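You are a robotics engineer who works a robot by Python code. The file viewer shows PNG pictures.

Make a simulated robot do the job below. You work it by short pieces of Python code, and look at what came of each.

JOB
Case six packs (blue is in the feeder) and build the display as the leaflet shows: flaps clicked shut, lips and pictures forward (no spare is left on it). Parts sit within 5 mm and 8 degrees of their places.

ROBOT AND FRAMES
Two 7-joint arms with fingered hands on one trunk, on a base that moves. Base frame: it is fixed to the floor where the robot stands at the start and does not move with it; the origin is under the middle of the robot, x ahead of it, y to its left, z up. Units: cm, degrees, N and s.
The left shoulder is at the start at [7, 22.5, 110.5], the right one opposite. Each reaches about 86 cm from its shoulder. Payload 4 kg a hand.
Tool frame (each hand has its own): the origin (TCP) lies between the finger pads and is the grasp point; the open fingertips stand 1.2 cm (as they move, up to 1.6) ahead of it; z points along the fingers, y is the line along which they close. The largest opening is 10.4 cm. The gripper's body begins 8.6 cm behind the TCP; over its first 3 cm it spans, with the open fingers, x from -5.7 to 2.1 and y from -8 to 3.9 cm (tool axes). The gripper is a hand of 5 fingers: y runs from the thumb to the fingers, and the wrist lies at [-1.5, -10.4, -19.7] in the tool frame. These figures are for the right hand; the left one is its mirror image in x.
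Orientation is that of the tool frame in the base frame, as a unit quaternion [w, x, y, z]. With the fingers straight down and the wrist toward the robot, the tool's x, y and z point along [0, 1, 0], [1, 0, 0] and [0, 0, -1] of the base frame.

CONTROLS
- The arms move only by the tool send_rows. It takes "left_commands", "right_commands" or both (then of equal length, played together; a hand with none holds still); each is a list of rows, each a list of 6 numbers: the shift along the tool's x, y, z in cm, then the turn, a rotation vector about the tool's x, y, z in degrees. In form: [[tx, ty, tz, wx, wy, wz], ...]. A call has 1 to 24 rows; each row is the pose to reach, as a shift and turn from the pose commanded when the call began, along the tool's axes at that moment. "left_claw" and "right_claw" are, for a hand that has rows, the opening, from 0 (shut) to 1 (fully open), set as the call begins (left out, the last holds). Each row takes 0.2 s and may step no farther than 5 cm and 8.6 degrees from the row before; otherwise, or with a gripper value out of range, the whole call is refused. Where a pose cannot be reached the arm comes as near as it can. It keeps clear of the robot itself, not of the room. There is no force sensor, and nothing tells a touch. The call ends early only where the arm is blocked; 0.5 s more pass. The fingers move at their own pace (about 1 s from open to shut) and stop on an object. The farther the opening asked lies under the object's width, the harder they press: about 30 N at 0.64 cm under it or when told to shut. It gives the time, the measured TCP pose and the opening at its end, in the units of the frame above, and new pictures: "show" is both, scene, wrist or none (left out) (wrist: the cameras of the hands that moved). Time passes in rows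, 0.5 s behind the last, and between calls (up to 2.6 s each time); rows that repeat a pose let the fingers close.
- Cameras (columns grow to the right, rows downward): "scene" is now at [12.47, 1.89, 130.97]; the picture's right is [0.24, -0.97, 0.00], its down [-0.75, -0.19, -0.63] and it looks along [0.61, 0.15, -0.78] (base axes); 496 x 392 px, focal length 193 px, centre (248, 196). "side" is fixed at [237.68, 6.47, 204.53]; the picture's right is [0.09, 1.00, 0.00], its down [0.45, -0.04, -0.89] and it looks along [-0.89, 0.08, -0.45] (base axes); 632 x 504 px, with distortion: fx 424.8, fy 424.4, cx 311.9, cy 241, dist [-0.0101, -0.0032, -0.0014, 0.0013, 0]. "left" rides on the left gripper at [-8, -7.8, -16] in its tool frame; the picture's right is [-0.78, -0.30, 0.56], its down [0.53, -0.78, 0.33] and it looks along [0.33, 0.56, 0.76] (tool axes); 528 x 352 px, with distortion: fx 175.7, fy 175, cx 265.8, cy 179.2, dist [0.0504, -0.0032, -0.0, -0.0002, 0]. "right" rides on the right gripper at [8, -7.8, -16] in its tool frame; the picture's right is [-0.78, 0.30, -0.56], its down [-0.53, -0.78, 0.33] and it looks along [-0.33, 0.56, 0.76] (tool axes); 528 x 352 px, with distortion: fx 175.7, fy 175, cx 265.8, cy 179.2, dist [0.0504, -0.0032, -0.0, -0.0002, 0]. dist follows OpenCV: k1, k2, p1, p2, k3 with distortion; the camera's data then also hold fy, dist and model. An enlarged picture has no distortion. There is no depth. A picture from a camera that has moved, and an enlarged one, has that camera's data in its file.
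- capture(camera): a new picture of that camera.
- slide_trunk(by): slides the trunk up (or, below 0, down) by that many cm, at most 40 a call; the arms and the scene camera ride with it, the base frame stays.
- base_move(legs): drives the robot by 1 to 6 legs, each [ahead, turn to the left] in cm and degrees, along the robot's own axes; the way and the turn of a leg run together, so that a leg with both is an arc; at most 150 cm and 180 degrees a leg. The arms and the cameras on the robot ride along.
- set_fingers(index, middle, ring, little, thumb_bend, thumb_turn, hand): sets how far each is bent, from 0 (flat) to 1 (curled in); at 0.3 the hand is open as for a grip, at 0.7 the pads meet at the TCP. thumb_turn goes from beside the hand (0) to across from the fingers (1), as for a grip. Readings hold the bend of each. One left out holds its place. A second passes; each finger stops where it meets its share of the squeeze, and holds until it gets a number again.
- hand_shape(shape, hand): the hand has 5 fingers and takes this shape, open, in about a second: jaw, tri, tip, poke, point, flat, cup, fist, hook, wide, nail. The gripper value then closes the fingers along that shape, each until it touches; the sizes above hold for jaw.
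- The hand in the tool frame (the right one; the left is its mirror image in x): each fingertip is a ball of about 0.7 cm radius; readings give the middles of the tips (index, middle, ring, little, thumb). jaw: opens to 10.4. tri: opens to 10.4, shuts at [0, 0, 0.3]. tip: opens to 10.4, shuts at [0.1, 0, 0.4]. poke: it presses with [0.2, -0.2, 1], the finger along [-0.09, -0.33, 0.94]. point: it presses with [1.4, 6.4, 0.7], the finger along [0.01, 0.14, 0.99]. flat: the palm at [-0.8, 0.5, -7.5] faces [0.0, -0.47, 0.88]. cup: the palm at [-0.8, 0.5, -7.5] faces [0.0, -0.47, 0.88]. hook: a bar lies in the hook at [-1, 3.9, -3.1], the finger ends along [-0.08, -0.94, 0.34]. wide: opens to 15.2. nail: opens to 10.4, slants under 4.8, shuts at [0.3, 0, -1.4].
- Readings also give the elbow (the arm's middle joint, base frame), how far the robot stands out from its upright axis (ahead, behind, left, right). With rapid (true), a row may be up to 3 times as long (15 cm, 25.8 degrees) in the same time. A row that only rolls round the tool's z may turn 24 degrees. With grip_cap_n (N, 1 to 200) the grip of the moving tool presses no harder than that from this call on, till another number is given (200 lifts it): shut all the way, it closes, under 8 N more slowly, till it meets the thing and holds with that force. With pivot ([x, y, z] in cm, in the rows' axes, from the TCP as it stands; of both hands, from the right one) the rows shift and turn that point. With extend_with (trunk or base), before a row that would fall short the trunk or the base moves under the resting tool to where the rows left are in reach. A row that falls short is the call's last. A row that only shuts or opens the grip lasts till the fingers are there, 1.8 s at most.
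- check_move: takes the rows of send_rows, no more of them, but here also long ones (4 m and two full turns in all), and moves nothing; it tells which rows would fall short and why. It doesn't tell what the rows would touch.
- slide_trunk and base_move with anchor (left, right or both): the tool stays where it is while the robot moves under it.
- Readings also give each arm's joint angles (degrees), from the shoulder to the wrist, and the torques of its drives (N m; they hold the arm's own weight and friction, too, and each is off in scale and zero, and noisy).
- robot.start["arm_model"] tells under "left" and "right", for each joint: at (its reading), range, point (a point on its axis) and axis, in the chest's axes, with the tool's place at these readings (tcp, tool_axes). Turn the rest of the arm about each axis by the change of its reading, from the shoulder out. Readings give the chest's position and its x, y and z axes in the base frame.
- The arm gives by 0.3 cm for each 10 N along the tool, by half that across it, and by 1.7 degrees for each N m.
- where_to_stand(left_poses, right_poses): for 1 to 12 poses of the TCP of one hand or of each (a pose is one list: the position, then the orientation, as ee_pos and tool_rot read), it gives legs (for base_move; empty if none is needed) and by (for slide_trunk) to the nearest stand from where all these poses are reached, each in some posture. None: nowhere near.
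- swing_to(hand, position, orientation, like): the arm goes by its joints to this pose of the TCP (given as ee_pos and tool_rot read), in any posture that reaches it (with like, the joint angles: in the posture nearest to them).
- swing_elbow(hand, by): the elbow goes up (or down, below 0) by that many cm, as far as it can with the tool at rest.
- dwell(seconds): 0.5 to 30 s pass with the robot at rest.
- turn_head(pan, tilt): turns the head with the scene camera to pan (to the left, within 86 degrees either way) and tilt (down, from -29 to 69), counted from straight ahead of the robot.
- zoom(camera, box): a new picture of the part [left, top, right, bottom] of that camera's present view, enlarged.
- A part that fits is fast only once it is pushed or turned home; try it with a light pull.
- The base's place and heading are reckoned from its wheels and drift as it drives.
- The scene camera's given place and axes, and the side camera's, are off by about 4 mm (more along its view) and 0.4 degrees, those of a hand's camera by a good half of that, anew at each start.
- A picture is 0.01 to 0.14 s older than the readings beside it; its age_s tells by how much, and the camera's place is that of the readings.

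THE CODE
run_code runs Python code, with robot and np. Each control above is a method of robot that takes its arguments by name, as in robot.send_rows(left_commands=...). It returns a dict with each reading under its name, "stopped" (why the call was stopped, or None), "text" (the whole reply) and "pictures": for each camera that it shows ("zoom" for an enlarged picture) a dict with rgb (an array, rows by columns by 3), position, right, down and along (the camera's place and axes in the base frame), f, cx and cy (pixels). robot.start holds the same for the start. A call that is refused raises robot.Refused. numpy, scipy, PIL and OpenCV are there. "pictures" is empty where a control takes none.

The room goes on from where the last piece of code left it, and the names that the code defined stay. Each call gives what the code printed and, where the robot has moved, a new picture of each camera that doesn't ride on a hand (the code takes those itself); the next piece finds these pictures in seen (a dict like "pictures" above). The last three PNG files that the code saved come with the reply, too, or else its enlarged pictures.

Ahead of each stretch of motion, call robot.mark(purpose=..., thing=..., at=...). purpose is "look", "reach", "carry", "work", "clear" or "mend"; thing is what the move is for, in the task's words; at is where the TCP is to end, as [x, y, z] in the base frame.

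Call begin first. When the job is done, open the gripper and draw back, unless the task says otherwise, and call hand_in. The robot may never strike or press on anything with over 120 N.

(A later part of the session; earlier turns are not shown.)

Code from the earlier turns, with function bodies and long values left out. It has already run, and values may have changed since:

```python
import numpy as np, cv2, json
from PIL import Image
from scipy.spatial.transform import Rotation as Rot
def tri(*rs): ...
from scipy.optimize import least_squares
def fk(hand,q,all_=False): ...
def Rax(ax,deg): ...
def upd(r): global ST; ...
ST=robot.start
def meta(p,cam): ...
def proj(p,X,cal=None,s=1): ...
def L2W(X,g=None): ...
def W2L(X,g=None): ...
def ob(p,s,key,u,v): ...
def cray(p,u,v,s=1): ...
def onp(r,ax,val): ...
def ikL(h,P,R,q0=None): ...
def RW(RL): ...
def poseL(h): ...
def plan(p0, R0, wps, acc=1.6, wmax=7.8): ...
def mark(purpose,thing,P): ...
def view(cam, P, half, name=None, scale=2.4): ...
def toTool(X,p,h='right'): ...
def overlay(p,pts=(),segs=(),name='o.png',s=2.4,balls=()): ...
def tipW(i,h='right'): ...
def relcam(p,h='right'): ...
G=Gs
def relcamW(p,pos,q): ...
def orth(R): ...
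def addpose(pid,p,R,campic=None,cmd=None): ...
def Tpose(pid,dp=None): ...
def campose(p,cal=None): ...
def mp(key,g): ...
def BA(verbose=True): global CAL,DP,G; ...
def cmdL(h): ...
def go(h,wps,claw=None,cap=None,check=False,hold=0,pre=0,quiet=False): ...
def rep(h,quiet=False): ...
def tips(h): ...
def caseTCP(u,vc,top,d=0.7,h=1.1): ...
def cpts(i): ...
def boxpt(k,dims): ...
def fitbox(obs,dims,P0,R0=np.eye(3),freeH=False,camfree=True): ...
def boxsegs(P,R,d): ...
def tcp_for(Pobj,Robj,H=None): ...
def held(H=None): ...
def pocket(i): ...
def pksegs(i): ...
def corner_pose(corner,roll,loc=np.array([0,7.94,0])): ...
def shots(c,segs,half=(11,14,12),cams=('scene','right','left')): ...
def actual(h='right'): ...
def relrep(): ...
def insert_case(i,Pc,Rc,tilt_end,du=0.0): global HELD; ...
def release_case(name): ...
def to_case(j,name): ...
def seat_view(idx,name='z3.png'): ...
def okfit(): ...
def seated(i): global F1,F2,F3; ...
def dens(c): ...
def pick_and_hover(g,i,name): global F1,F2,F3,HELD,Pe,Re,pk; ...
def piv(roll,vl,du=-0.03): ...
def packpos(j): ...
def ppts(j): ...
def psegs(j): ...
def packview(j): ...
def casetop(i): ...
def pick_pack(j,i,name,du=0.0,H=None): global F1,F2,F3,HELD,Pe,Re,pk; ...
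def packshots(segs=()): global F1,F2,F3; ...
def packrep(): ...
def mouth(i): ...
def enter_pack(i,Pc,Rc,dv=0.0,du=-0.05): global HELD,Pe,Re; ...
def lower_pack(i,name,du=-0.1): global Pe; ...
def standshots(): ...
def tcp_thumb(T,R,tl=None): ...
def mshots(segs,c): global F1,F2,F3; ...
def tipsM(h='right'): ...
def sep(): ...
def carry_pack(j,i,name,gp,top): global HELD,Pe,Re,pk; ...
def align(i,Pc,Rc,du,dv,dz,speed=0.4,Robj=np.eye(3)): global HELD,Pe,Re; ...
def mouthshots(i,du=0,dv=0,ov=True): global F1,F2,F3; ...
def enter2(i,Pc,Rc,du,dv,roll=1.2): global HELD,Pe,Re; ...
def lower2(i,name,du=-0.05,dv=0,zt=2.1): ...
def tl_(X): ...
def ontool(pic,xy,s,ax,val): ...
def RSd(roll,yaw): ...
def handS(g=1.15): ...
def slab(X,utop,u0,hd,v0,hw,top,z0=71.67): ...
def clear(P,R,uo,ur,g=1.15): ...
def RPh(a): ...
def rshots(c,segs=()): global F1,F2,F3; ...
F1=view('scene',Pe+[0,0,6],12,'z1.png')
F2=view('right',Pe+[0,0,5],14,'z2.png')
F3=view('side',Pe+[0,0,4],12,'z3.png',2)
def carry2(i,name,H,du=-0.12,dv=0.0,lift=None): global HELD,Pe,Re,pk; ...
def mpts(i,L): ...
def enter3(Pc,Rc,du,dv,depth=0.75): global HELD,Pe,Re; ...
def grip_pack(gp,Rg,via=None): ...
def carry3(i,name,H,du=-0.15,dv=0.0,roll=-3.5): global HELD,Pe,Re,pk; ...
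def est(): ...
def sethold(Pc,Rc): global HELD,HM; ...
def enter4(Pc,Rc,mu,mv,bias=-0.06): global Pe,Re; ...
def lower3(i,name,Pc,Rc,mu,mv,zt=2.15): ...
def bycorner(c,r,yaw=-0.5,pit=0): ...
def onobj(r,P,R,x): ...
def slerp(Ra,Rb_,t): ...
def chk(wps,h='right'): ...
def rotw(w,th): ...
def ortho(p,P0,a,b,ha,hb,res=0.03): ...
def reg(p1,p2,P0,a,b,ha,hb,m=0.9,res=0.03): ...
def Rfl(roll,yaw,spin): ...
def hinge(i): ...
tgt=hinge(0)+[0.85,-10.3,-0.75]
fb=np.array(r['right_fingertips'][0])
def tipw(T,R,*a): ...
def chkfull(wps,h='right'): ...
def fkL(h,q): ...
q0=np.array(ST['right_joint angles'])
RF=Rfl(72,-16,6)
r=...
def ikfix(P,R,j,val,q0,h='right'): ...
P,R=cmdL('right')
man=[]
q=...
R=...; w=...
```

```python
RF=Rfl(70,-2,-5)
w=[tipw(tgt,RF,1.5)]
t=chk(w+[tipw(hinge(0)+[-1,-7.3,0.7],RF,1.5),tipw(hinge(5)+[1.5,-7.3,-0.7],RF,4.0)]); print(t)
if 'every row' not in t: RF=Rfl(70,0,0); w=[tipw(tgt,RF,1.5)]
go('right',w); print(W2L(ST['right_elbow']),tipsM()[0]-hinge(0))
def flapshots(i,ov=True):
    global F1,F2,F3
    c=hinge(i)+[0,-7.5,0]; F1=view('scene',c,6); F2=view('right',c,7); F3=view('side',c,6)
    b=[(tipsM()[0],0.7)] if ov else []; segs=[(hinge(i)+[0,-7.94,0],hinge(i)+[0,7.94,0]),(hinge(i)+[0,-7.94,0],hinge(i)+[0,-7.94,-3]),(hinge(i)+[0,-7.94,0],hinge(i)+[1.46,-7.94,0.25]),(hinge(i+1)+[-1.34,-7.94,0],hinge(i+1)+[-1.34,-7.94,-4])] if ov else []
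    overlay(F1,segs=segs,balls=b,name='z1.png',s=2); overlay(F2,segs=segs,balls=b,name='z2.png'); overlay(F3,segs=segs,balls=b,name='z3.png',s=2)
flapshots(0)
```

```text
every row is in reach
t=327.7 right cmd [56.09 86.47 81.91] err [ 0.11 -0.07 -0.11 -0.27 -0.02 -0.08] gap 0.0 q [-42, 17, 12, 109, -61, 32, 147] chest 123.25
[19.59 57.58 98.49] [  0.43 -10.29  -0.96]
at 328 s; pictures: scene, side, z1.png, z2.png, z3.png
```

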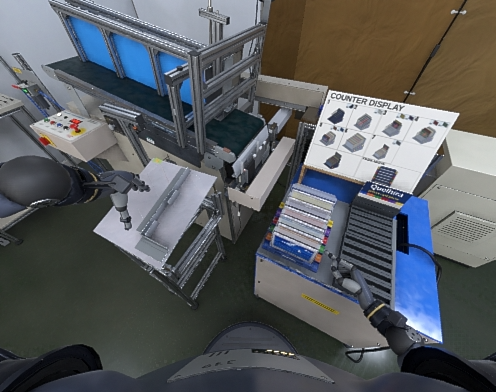

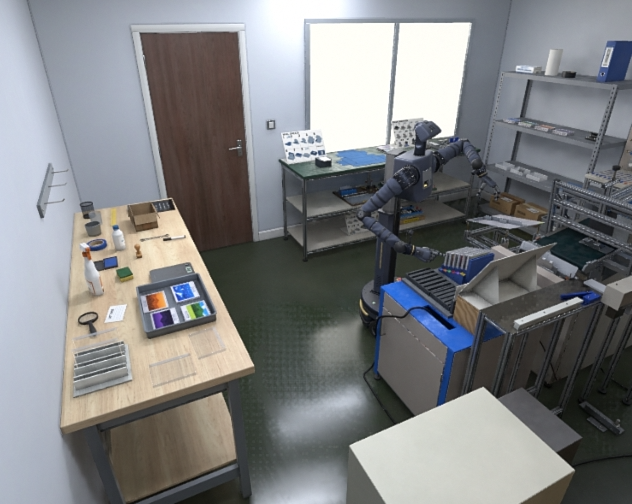

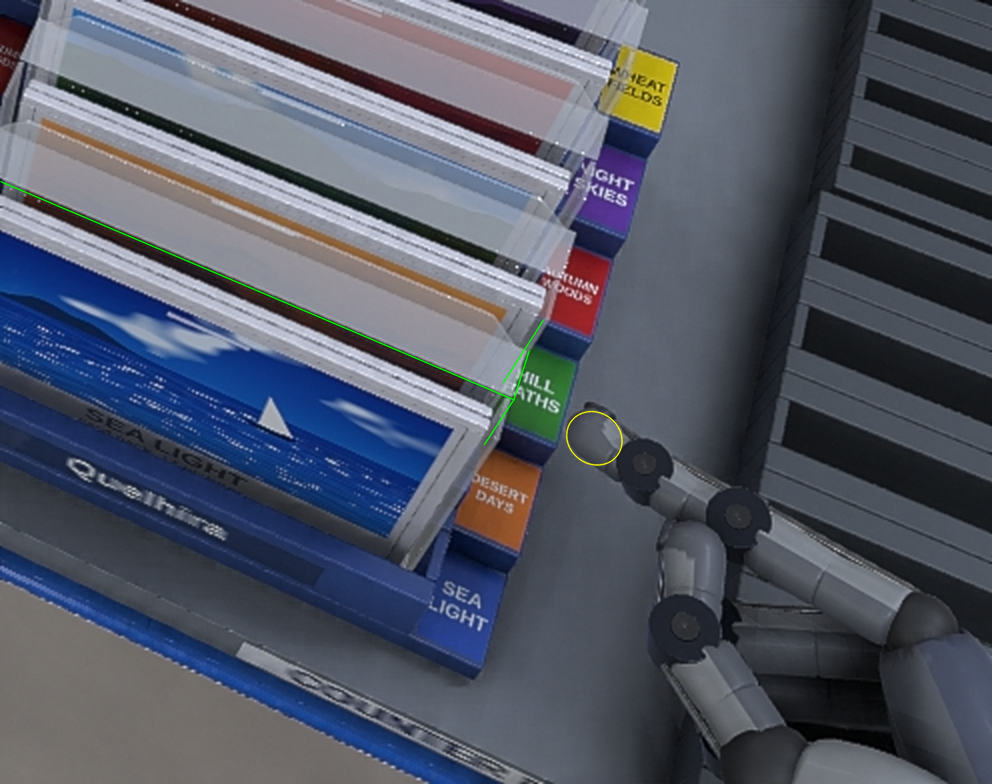

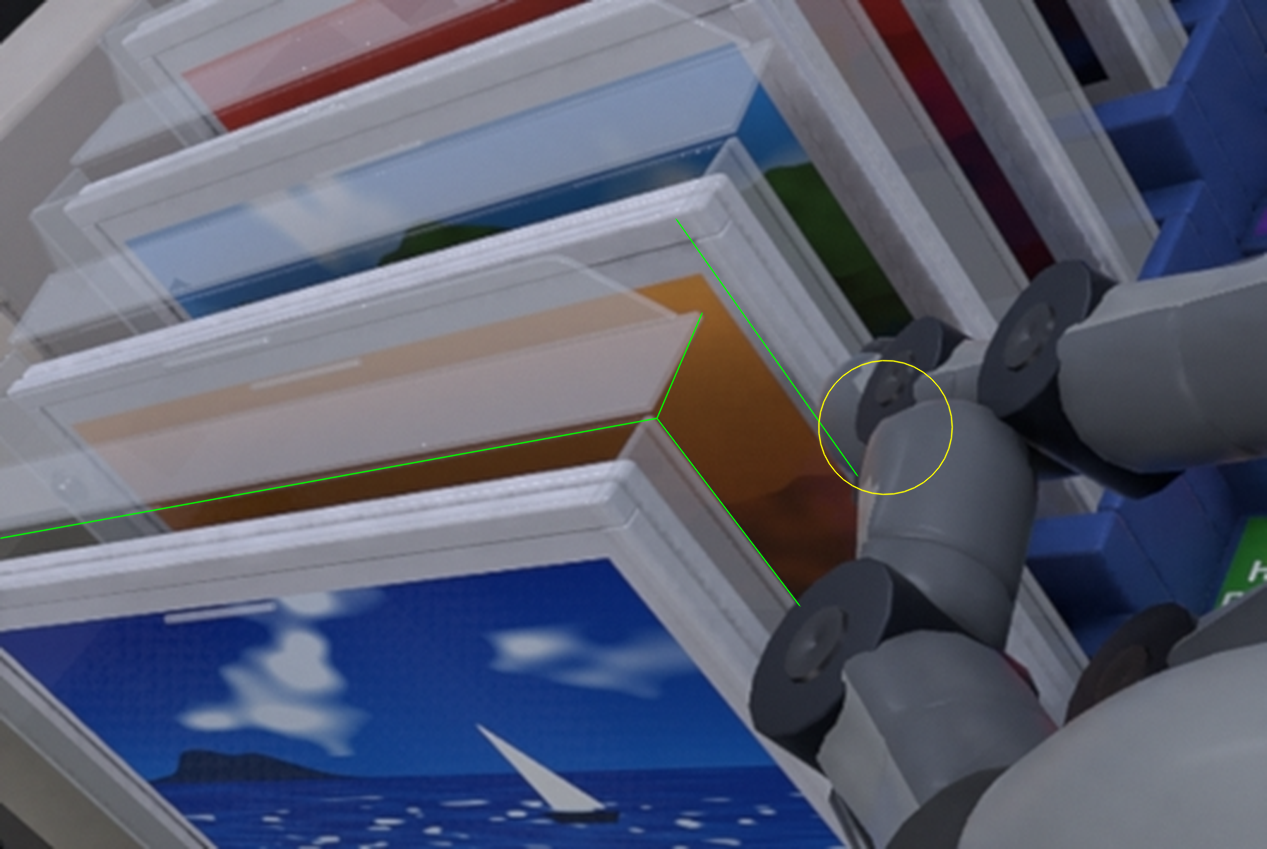

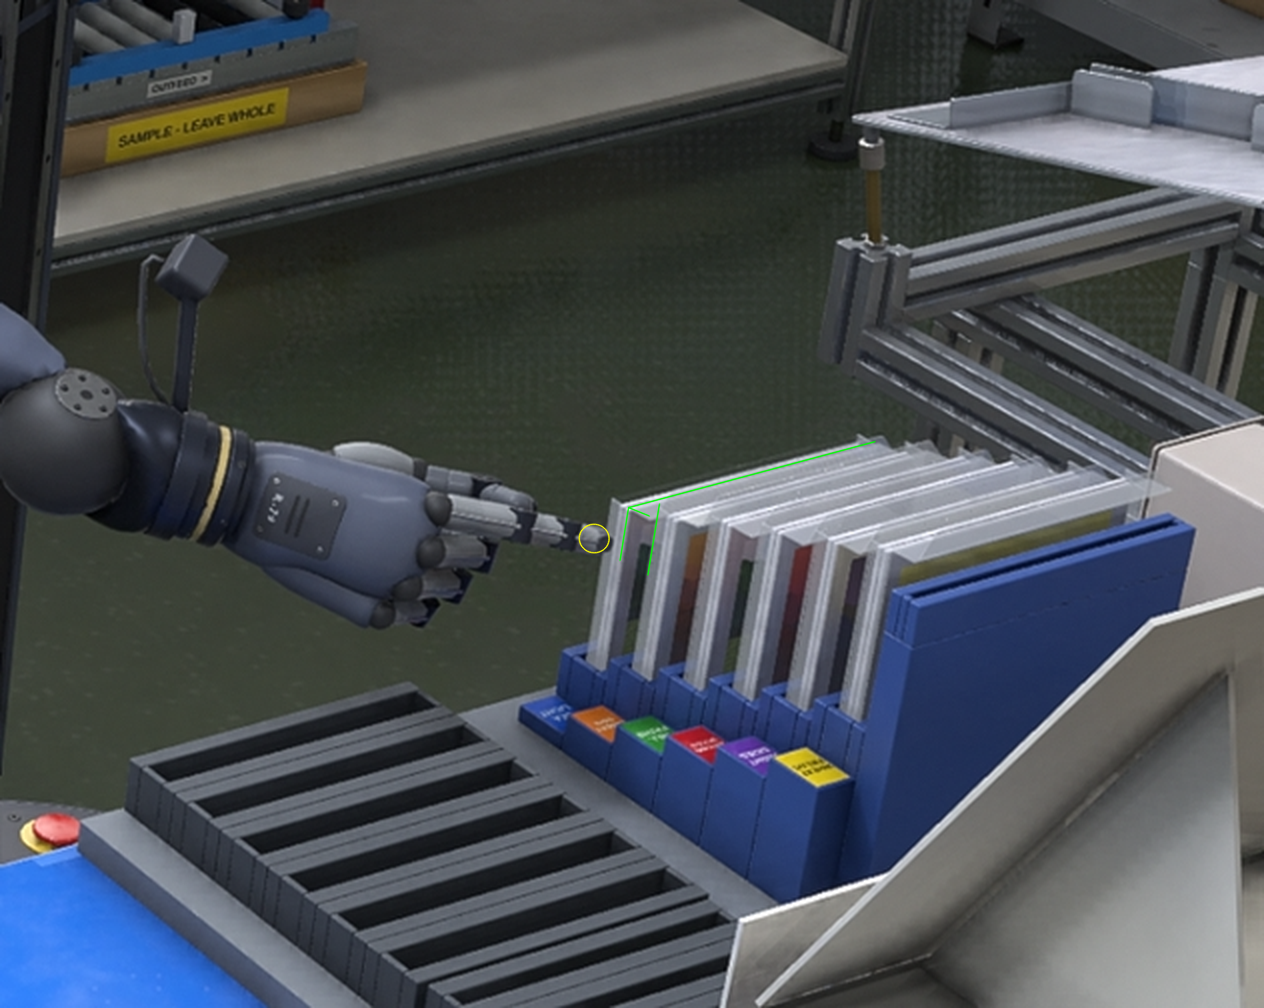

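```python
print(ST['right_fingertips'],ST['right_bend']); fb=np.array(ST['right_fingertips'][0])
EO=np.array([-0.05,0.05,0.12])
def fw(i,pts,dv=0,du=0): return [tipw(hinge(i)+EO+[p[0]+du,p[1]+dv,p[2]],RF,*p[3:]) for p in pts]
mark('work','flap of the blue case',fw(0,[(-0.95,-7.35,0.7)])[0][0])
w=fw(0,[(0.83,-9.0,-0.9,0.9,0.4),(0.83,-7.35,-0.9,0.6,0.2),(0.9,-7.35,0.25,0.45,0.3),(0.7,-7.35,1.0,0.45,0.3),(0.15,-7.35,1.3,0.45,0.3),(-0.5,-7.35,1.25,0.4,0.25),(-0.85,-7.35,1.1,0.35)])
go('right',w); print(tipsM()[0]-hinge(0),ST['right_fingertips'][0])
flapshots(0,False)
```

```text
[[1.34, 5.87, 0.24], [-0.97, -0.71, -5.81], [-2.49, -0.79, -6.32], [-3.68, -1.01, -6.66], [1.82, 3.16, -2.71]] [0.29, 1.0, 1.0, 1.0, 0.99, 0.87]
t=330.8 right cmd [54.87 89.4  83.98] err [ 0.19 -0.03  0.05 -0.28 -0.15 -0.17] gap 0.0 q [-44, 19, 7, 116, -64, 25, 151] chest 123.24
[-0.09 -7.59  1.6 ] [1.49, 6.5, -0.12]
at 331 s; pictures: scene, side, z1.png, z2.png, z3.png
```

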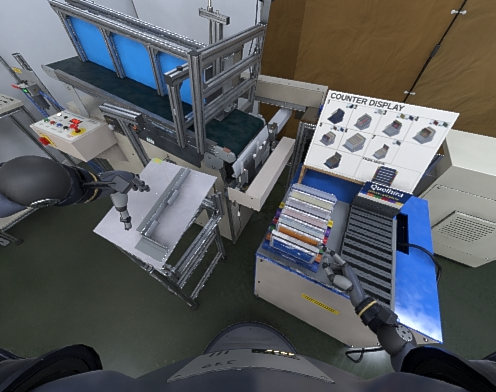

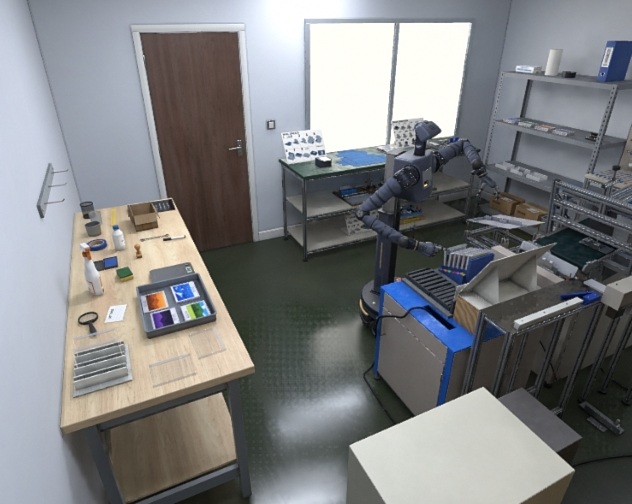

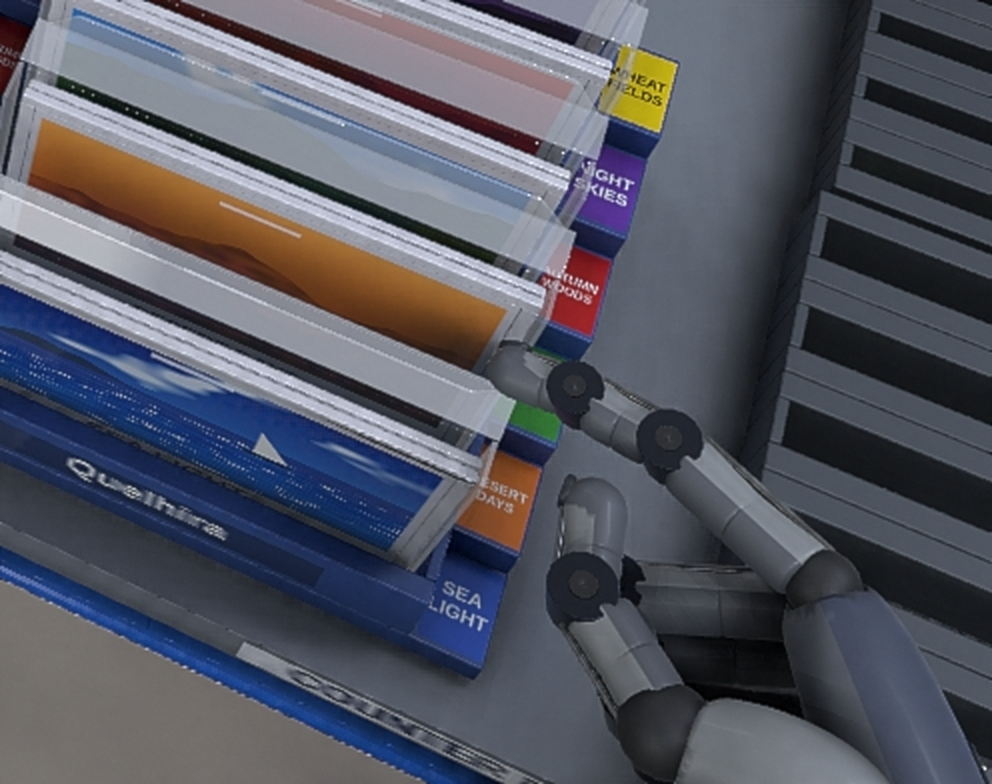

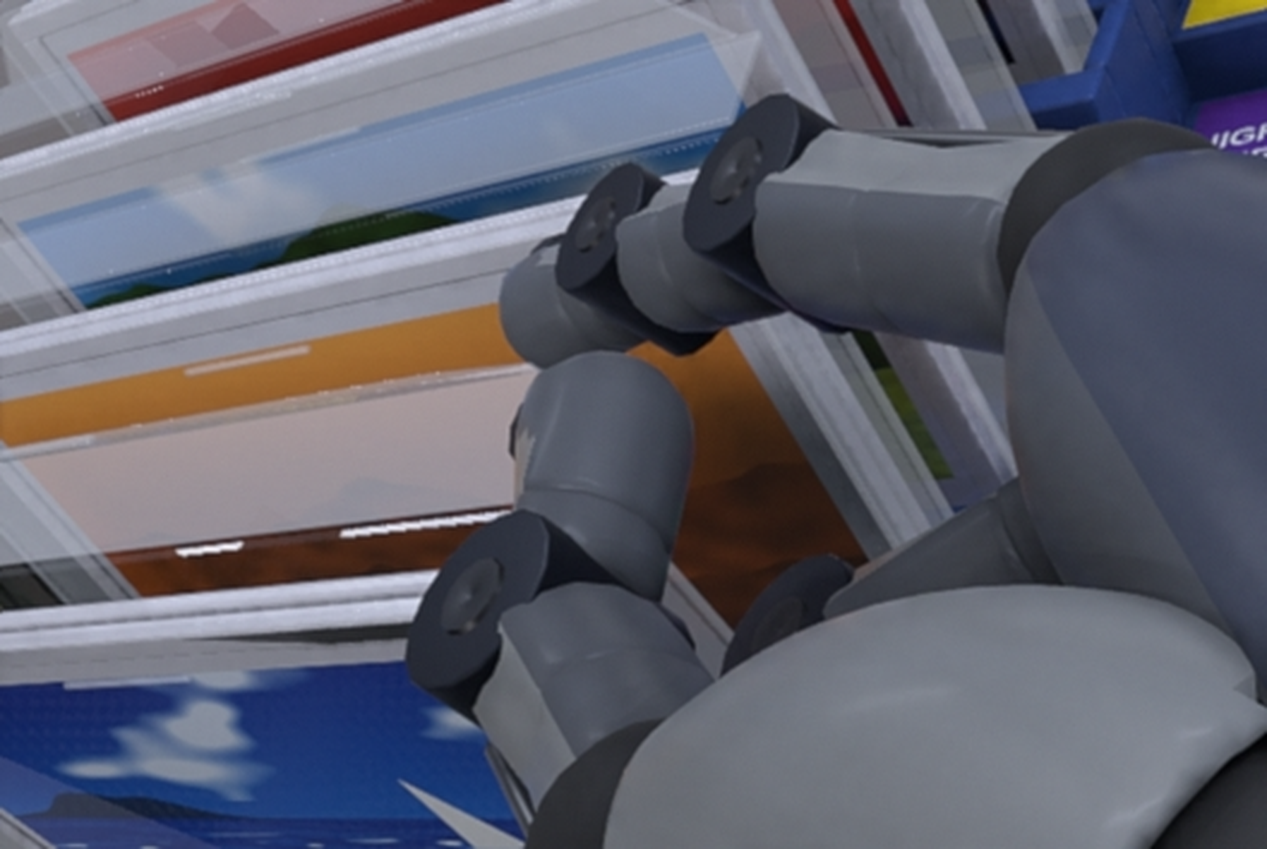

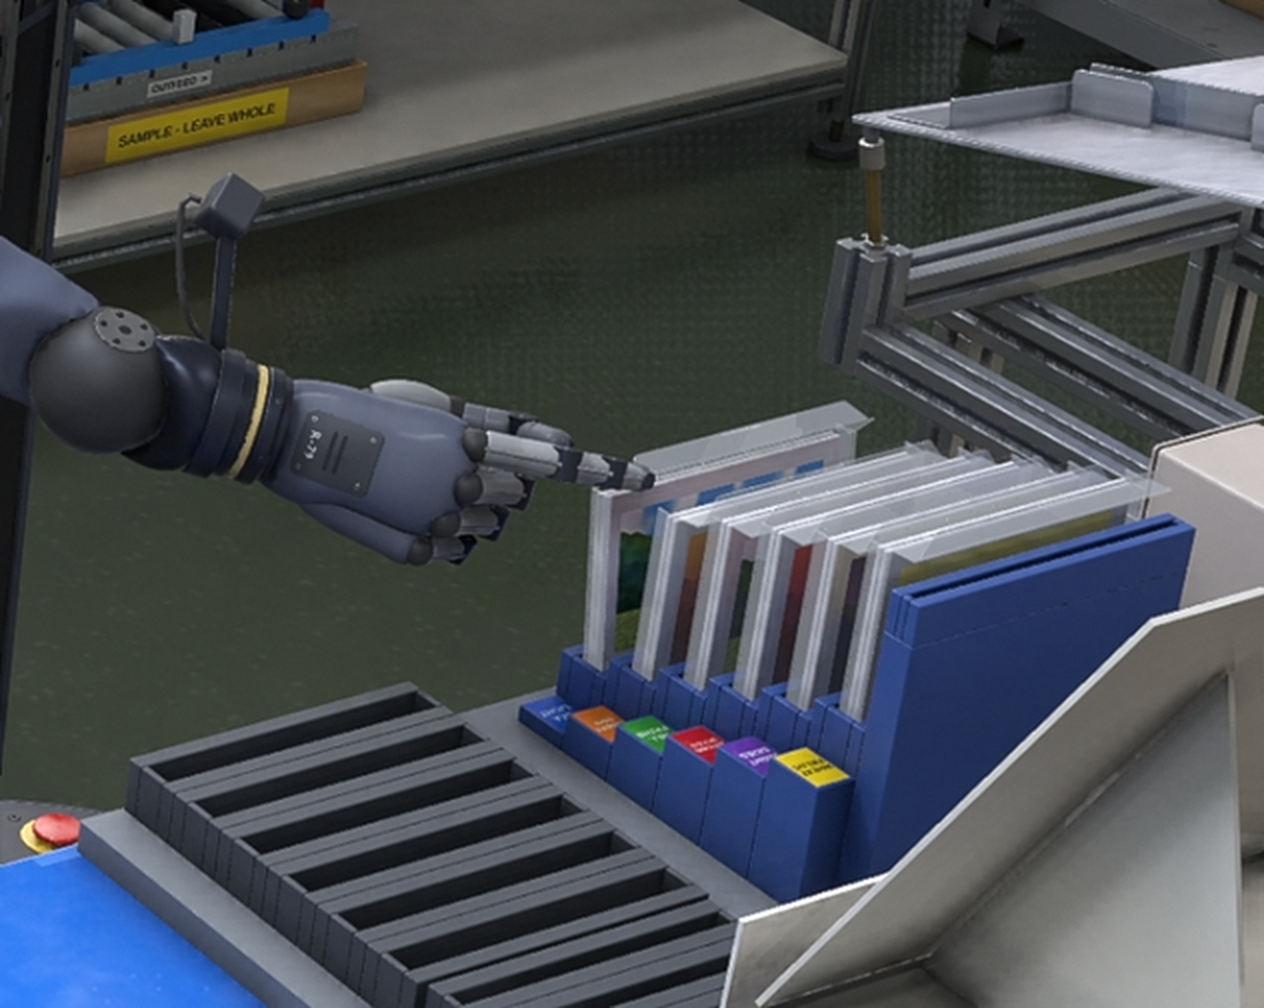

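```python
h=hinge(0)
print('hinge R',tri(cray(F1,497,441,2),cray(F3,613,491,2))[0]-h)
print('front R',tri(cray(F1,484,480,2),cray(F3,592,487,2))[0]-h)
for n,xy in (('hinge',(497,441)),('flap corner',(513,401)),('front',(484,480)),('bottom front',(400,572))): print(n,onp(cray(F1,*xy,2),1,h[1]-7.94)-h)
for n,xy in (('front',(592,487)),('back',(613,491))): print('side',n,onp(cray(F3,*xy,2),1,h[1]-7.94)-h)
for n,xy in (('flap corner L',(873,419)),('lip L',(845,402)),('hinge L',(857,432))): print('side',n,onp(cray(F3,*xy,2),1,h[1]+7.94)-h)
print(ST['right_joint torques'],ST['right_bend'])
a=view('scene',h+[-1,0,-3],12,'z1.png'); b=view('right',h+[-1,-2,-2],14,'z2.png')
x=F3['rgb'][190:350,270:460]; Image.fromarray(x).resize((x.shape[1]*6,x.shape[0]*6),Image.LANCZOS).save('z3.png')
```

```text
hinge R [-1.42 -7.75  0.16]
front R [-2.58 -7.85 -0.15]
hinge [-0.88 -7.94 -0.89]
flap corner [ 0.01 -7.94 -0.1 ]
front [-1.97 -7.94 -1.21]
bottom front [  0.05  -7.94 -12.94]
side front [-2.6  -7.94 -0.14]
side back [-1.16 -7.94  0.34]
side flap corner L [-0.37  7.94  1.09]
side lip L [-2.34  7.94  1.13]
side hinge L [-1.23  7.94 -0.06]
[-4.77, 3.74, 1.56, 5.59, 0.06, 0.52, -0.16] [0.27, 1.0, 1.0, 1.0, 0.99, 0.87]
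at 331 s; pictures: z1.png, z2.png, z3.png
```

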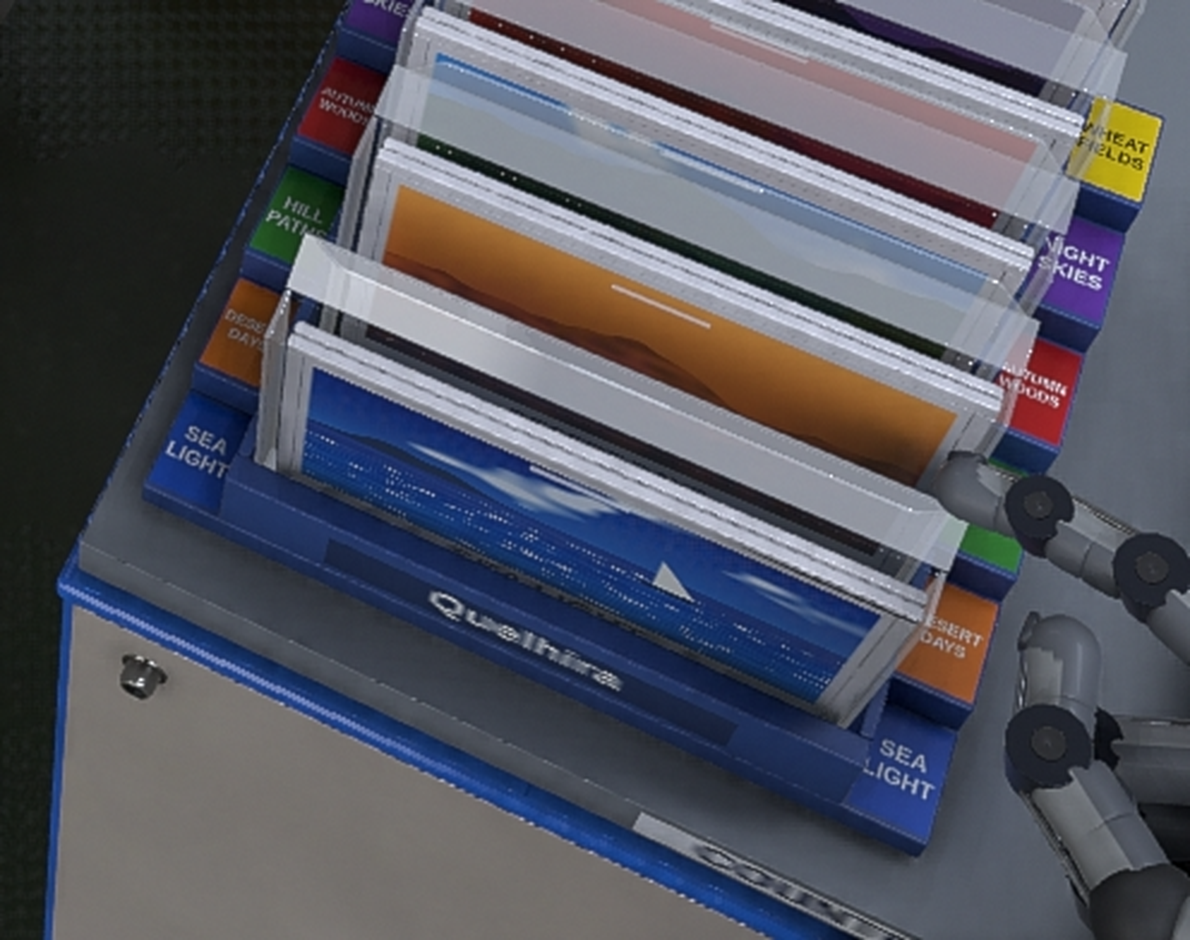

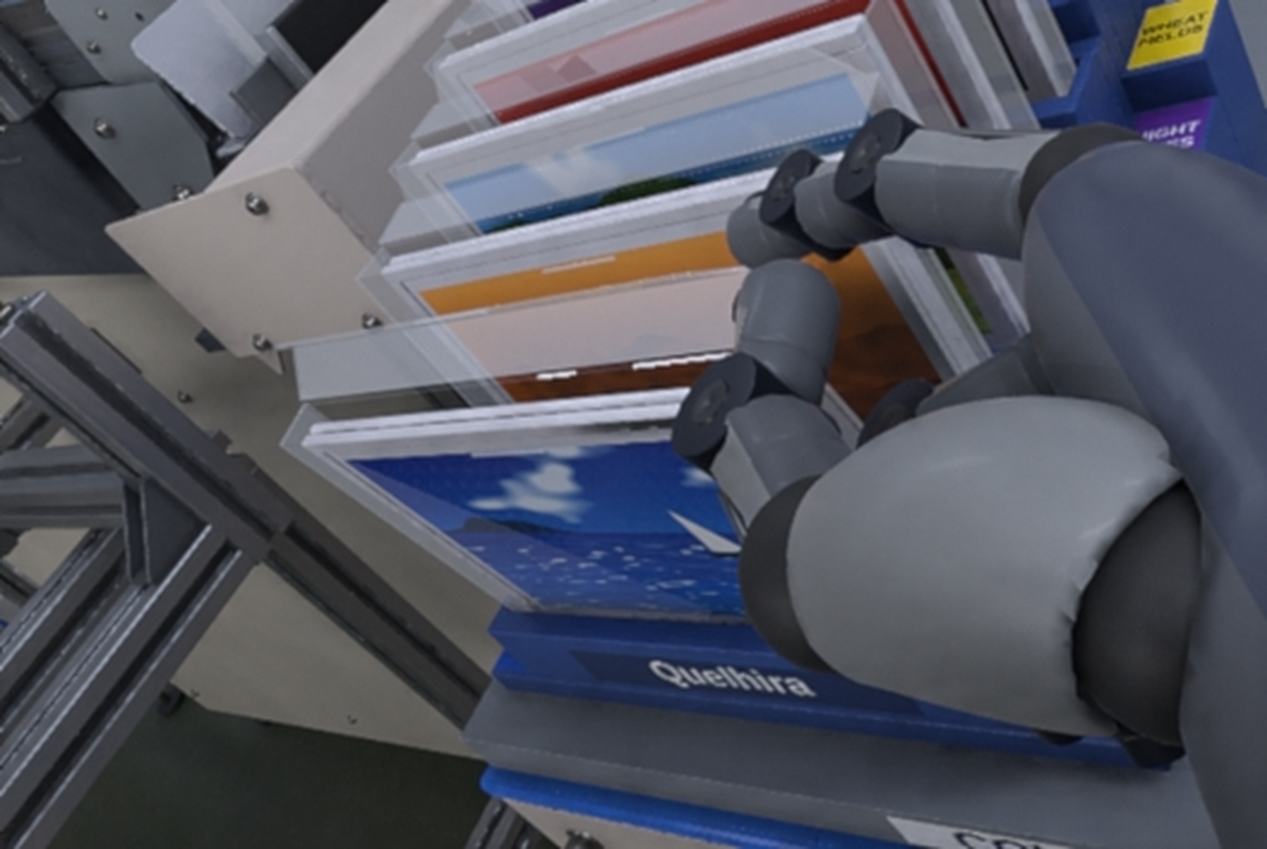

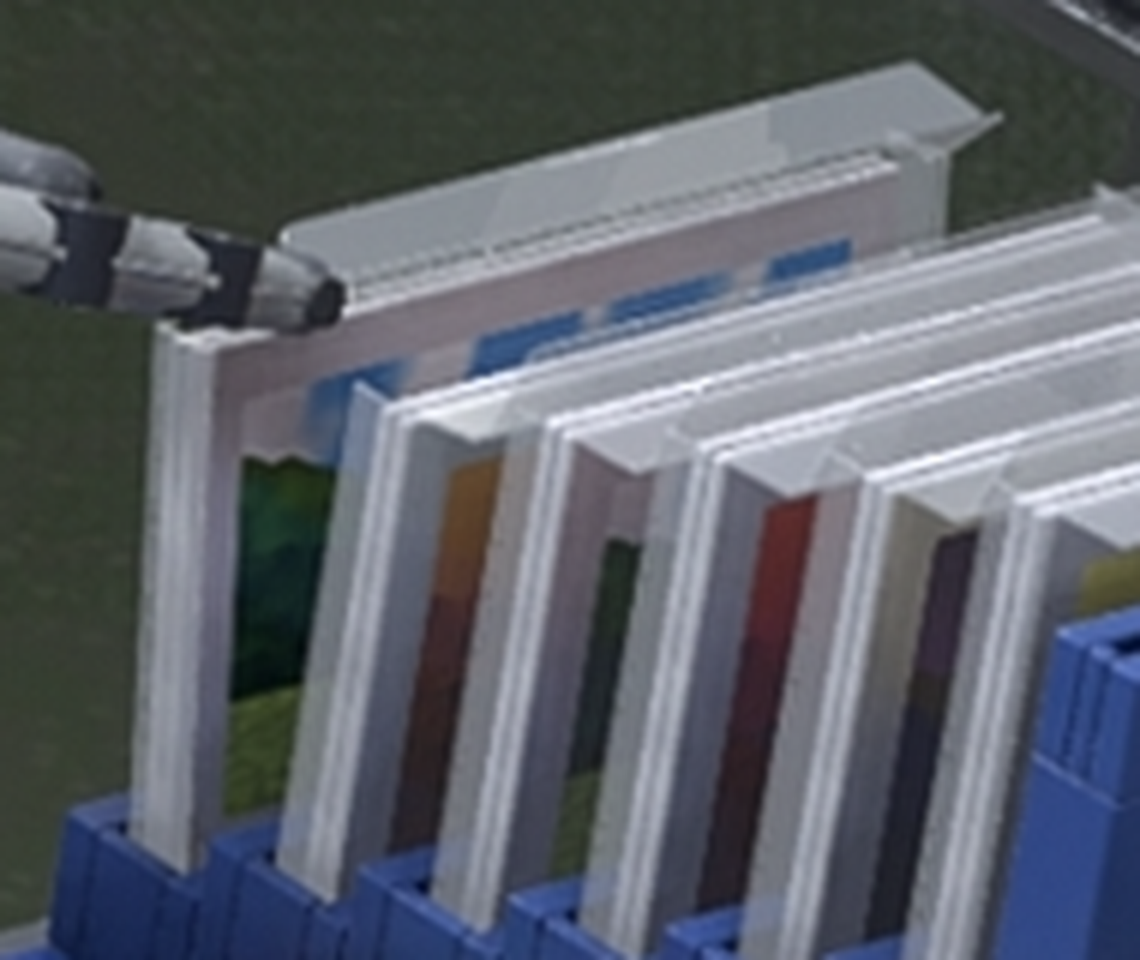

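```python
mark('mend','flap of the blue case',fw(0,[(0.8,-7.35,0.6)])[0][0])
go('right',fw(0,[(0.5,-7.35,1.35,0.5,0.3),(0.8,-7.35,0.7,0.4)])); print(tipsM()[0]-hinge(0),ST['right_fingertips'][0],ST['right_joint torques'])
def crop(p,box,k,name): 
    x=p['rgb'][box[1]:box[3],box[0]:box[2]]; Image.fromarray(x).resize((x.shape[1]*k,x.shape[0]*k),Image.LANCZOS).save(name)
flapshots(0,False); crop(F3,(270,190,460,350),6,'z3.png')
```

```text
t=332.3 right cmd [56.52 89.4  83.58] err [ 0.24  0.02 -0.01 -0.38 -0.02 -0.2 ] gap 0.0 q [-42, 21, 7, 114, -64, 24, 152] chest 123.24
[ 1.37 -7.41  0.97] [1.41, 6.25, 0.06] [-3.14, 5.02, 1.85, 6.94, 0.22, 0.11, -0.03]
at 332 s; pictures: scene, side, z1.png, z2.png, z3.png
```

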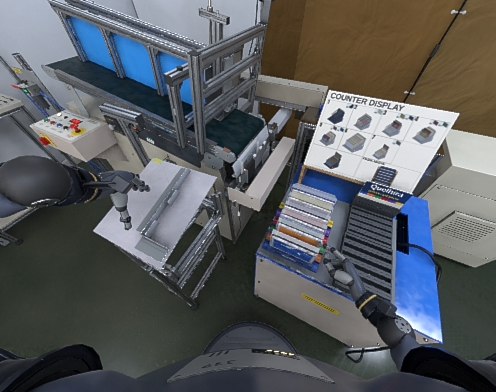

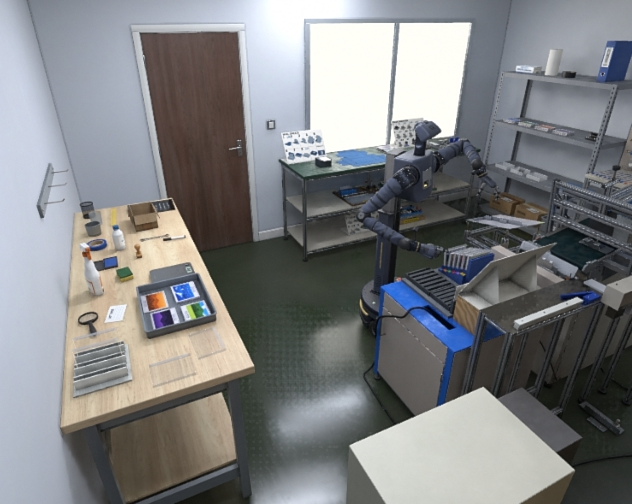

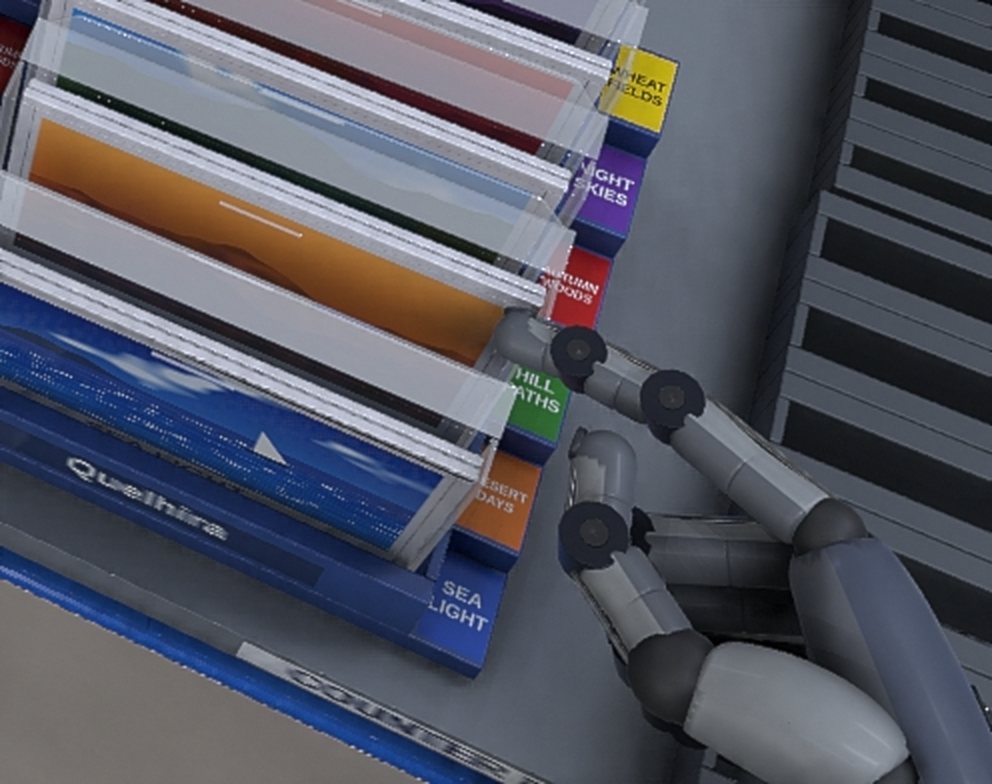

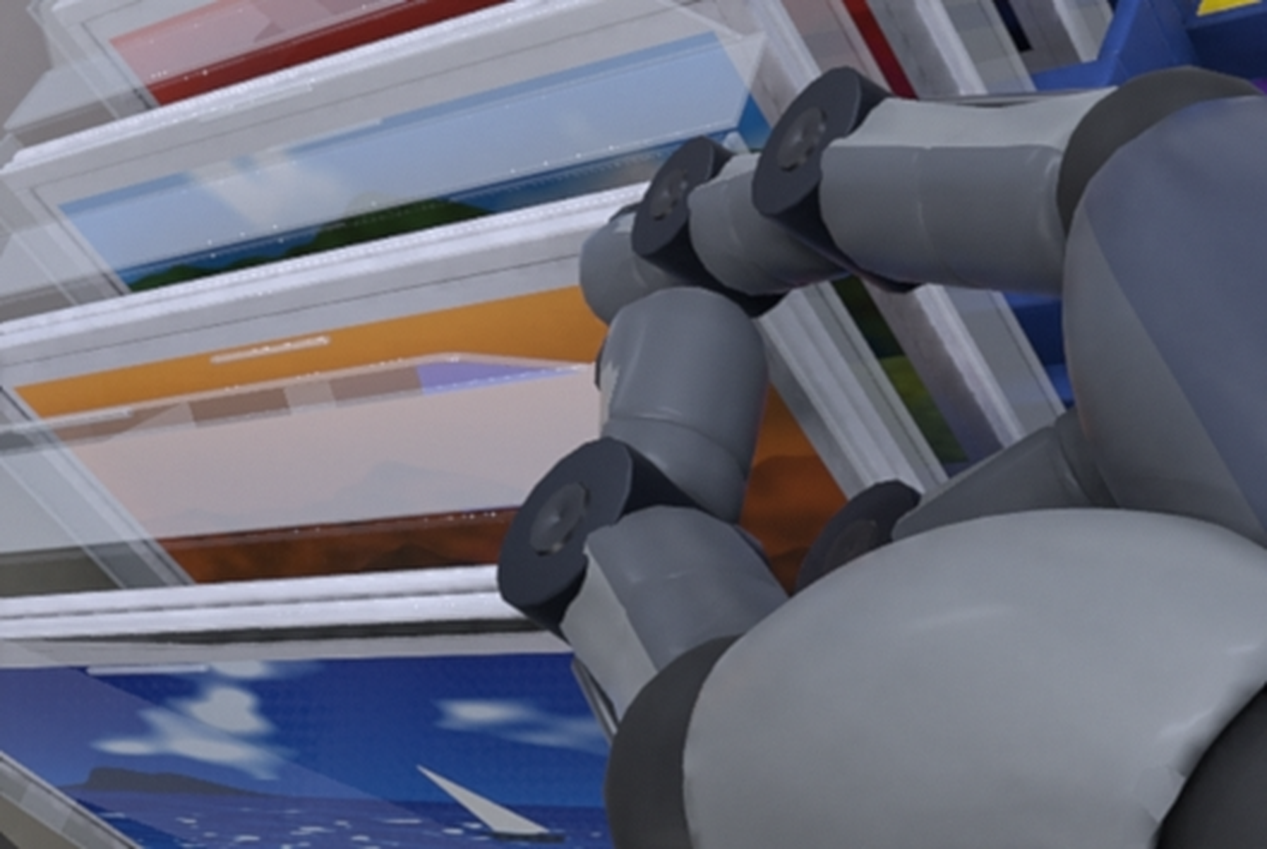

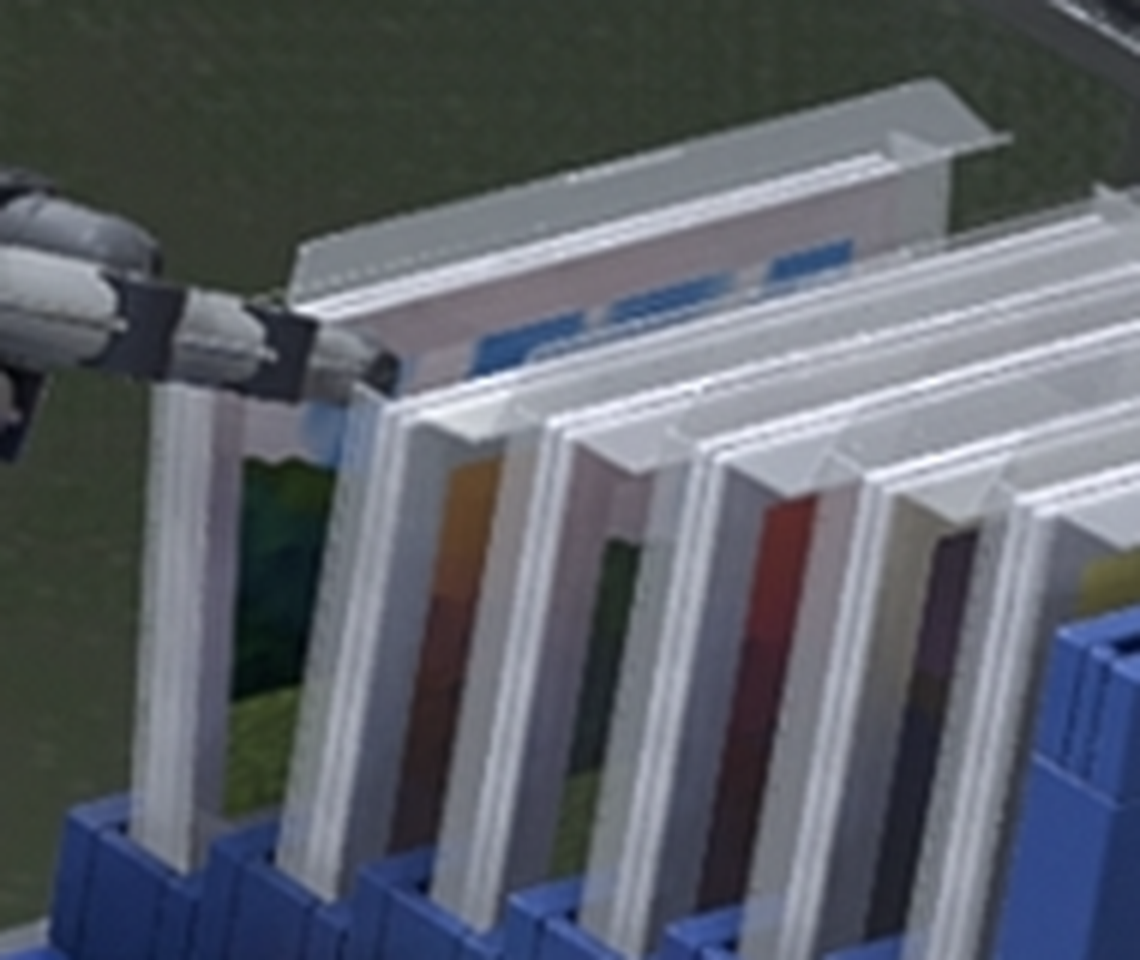

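```python
fb=np.array([1.44,6.35,0.0]); EO=np.array([-0.15,0.05,0.03])
mark('work','flap of the blue case',fw(0,[(-2.1,-7.3,0.9)])[0][0])
w=fw(0,[(0.85,-7.3,0.05,0.45,0.25),(0.15,-7.3,0.2,0.4,0.25),(-0.3,-7.3,0.65,0.4,0.25),(-0.9,-7.3,1.05,0.4,0.25),(-1.55,-7.3,1.15,0.4,0.25),(-2.0,-7.3,1.05,0.35)])
go('right',w,cap=30); print(tipsM()[0]-hinge(0),ST['right_fingertips'][0],ST['right_joint torques'])
flapshots(0,False); crop(F3,(270,190,460,350),6,'z3.png')
```

```text
t=335.0 right cmd [53.15 89.61 83.62] err [ 0.11  0.09 -0.05 -0.38 -0.02 -0.2 ] gap 0.0 q [-46, 16, 8, 117, -65, 26, 148] chest 123.15
[-2.12 -7.16  0.97] [1.4, 6.27, 0.03] [-4.24, 3.44, 1.6, 6.94, 0.31, 0.23, -0.09]
at 335 s; pictures: scene, side, z1.png, z2.png, z3.png
```

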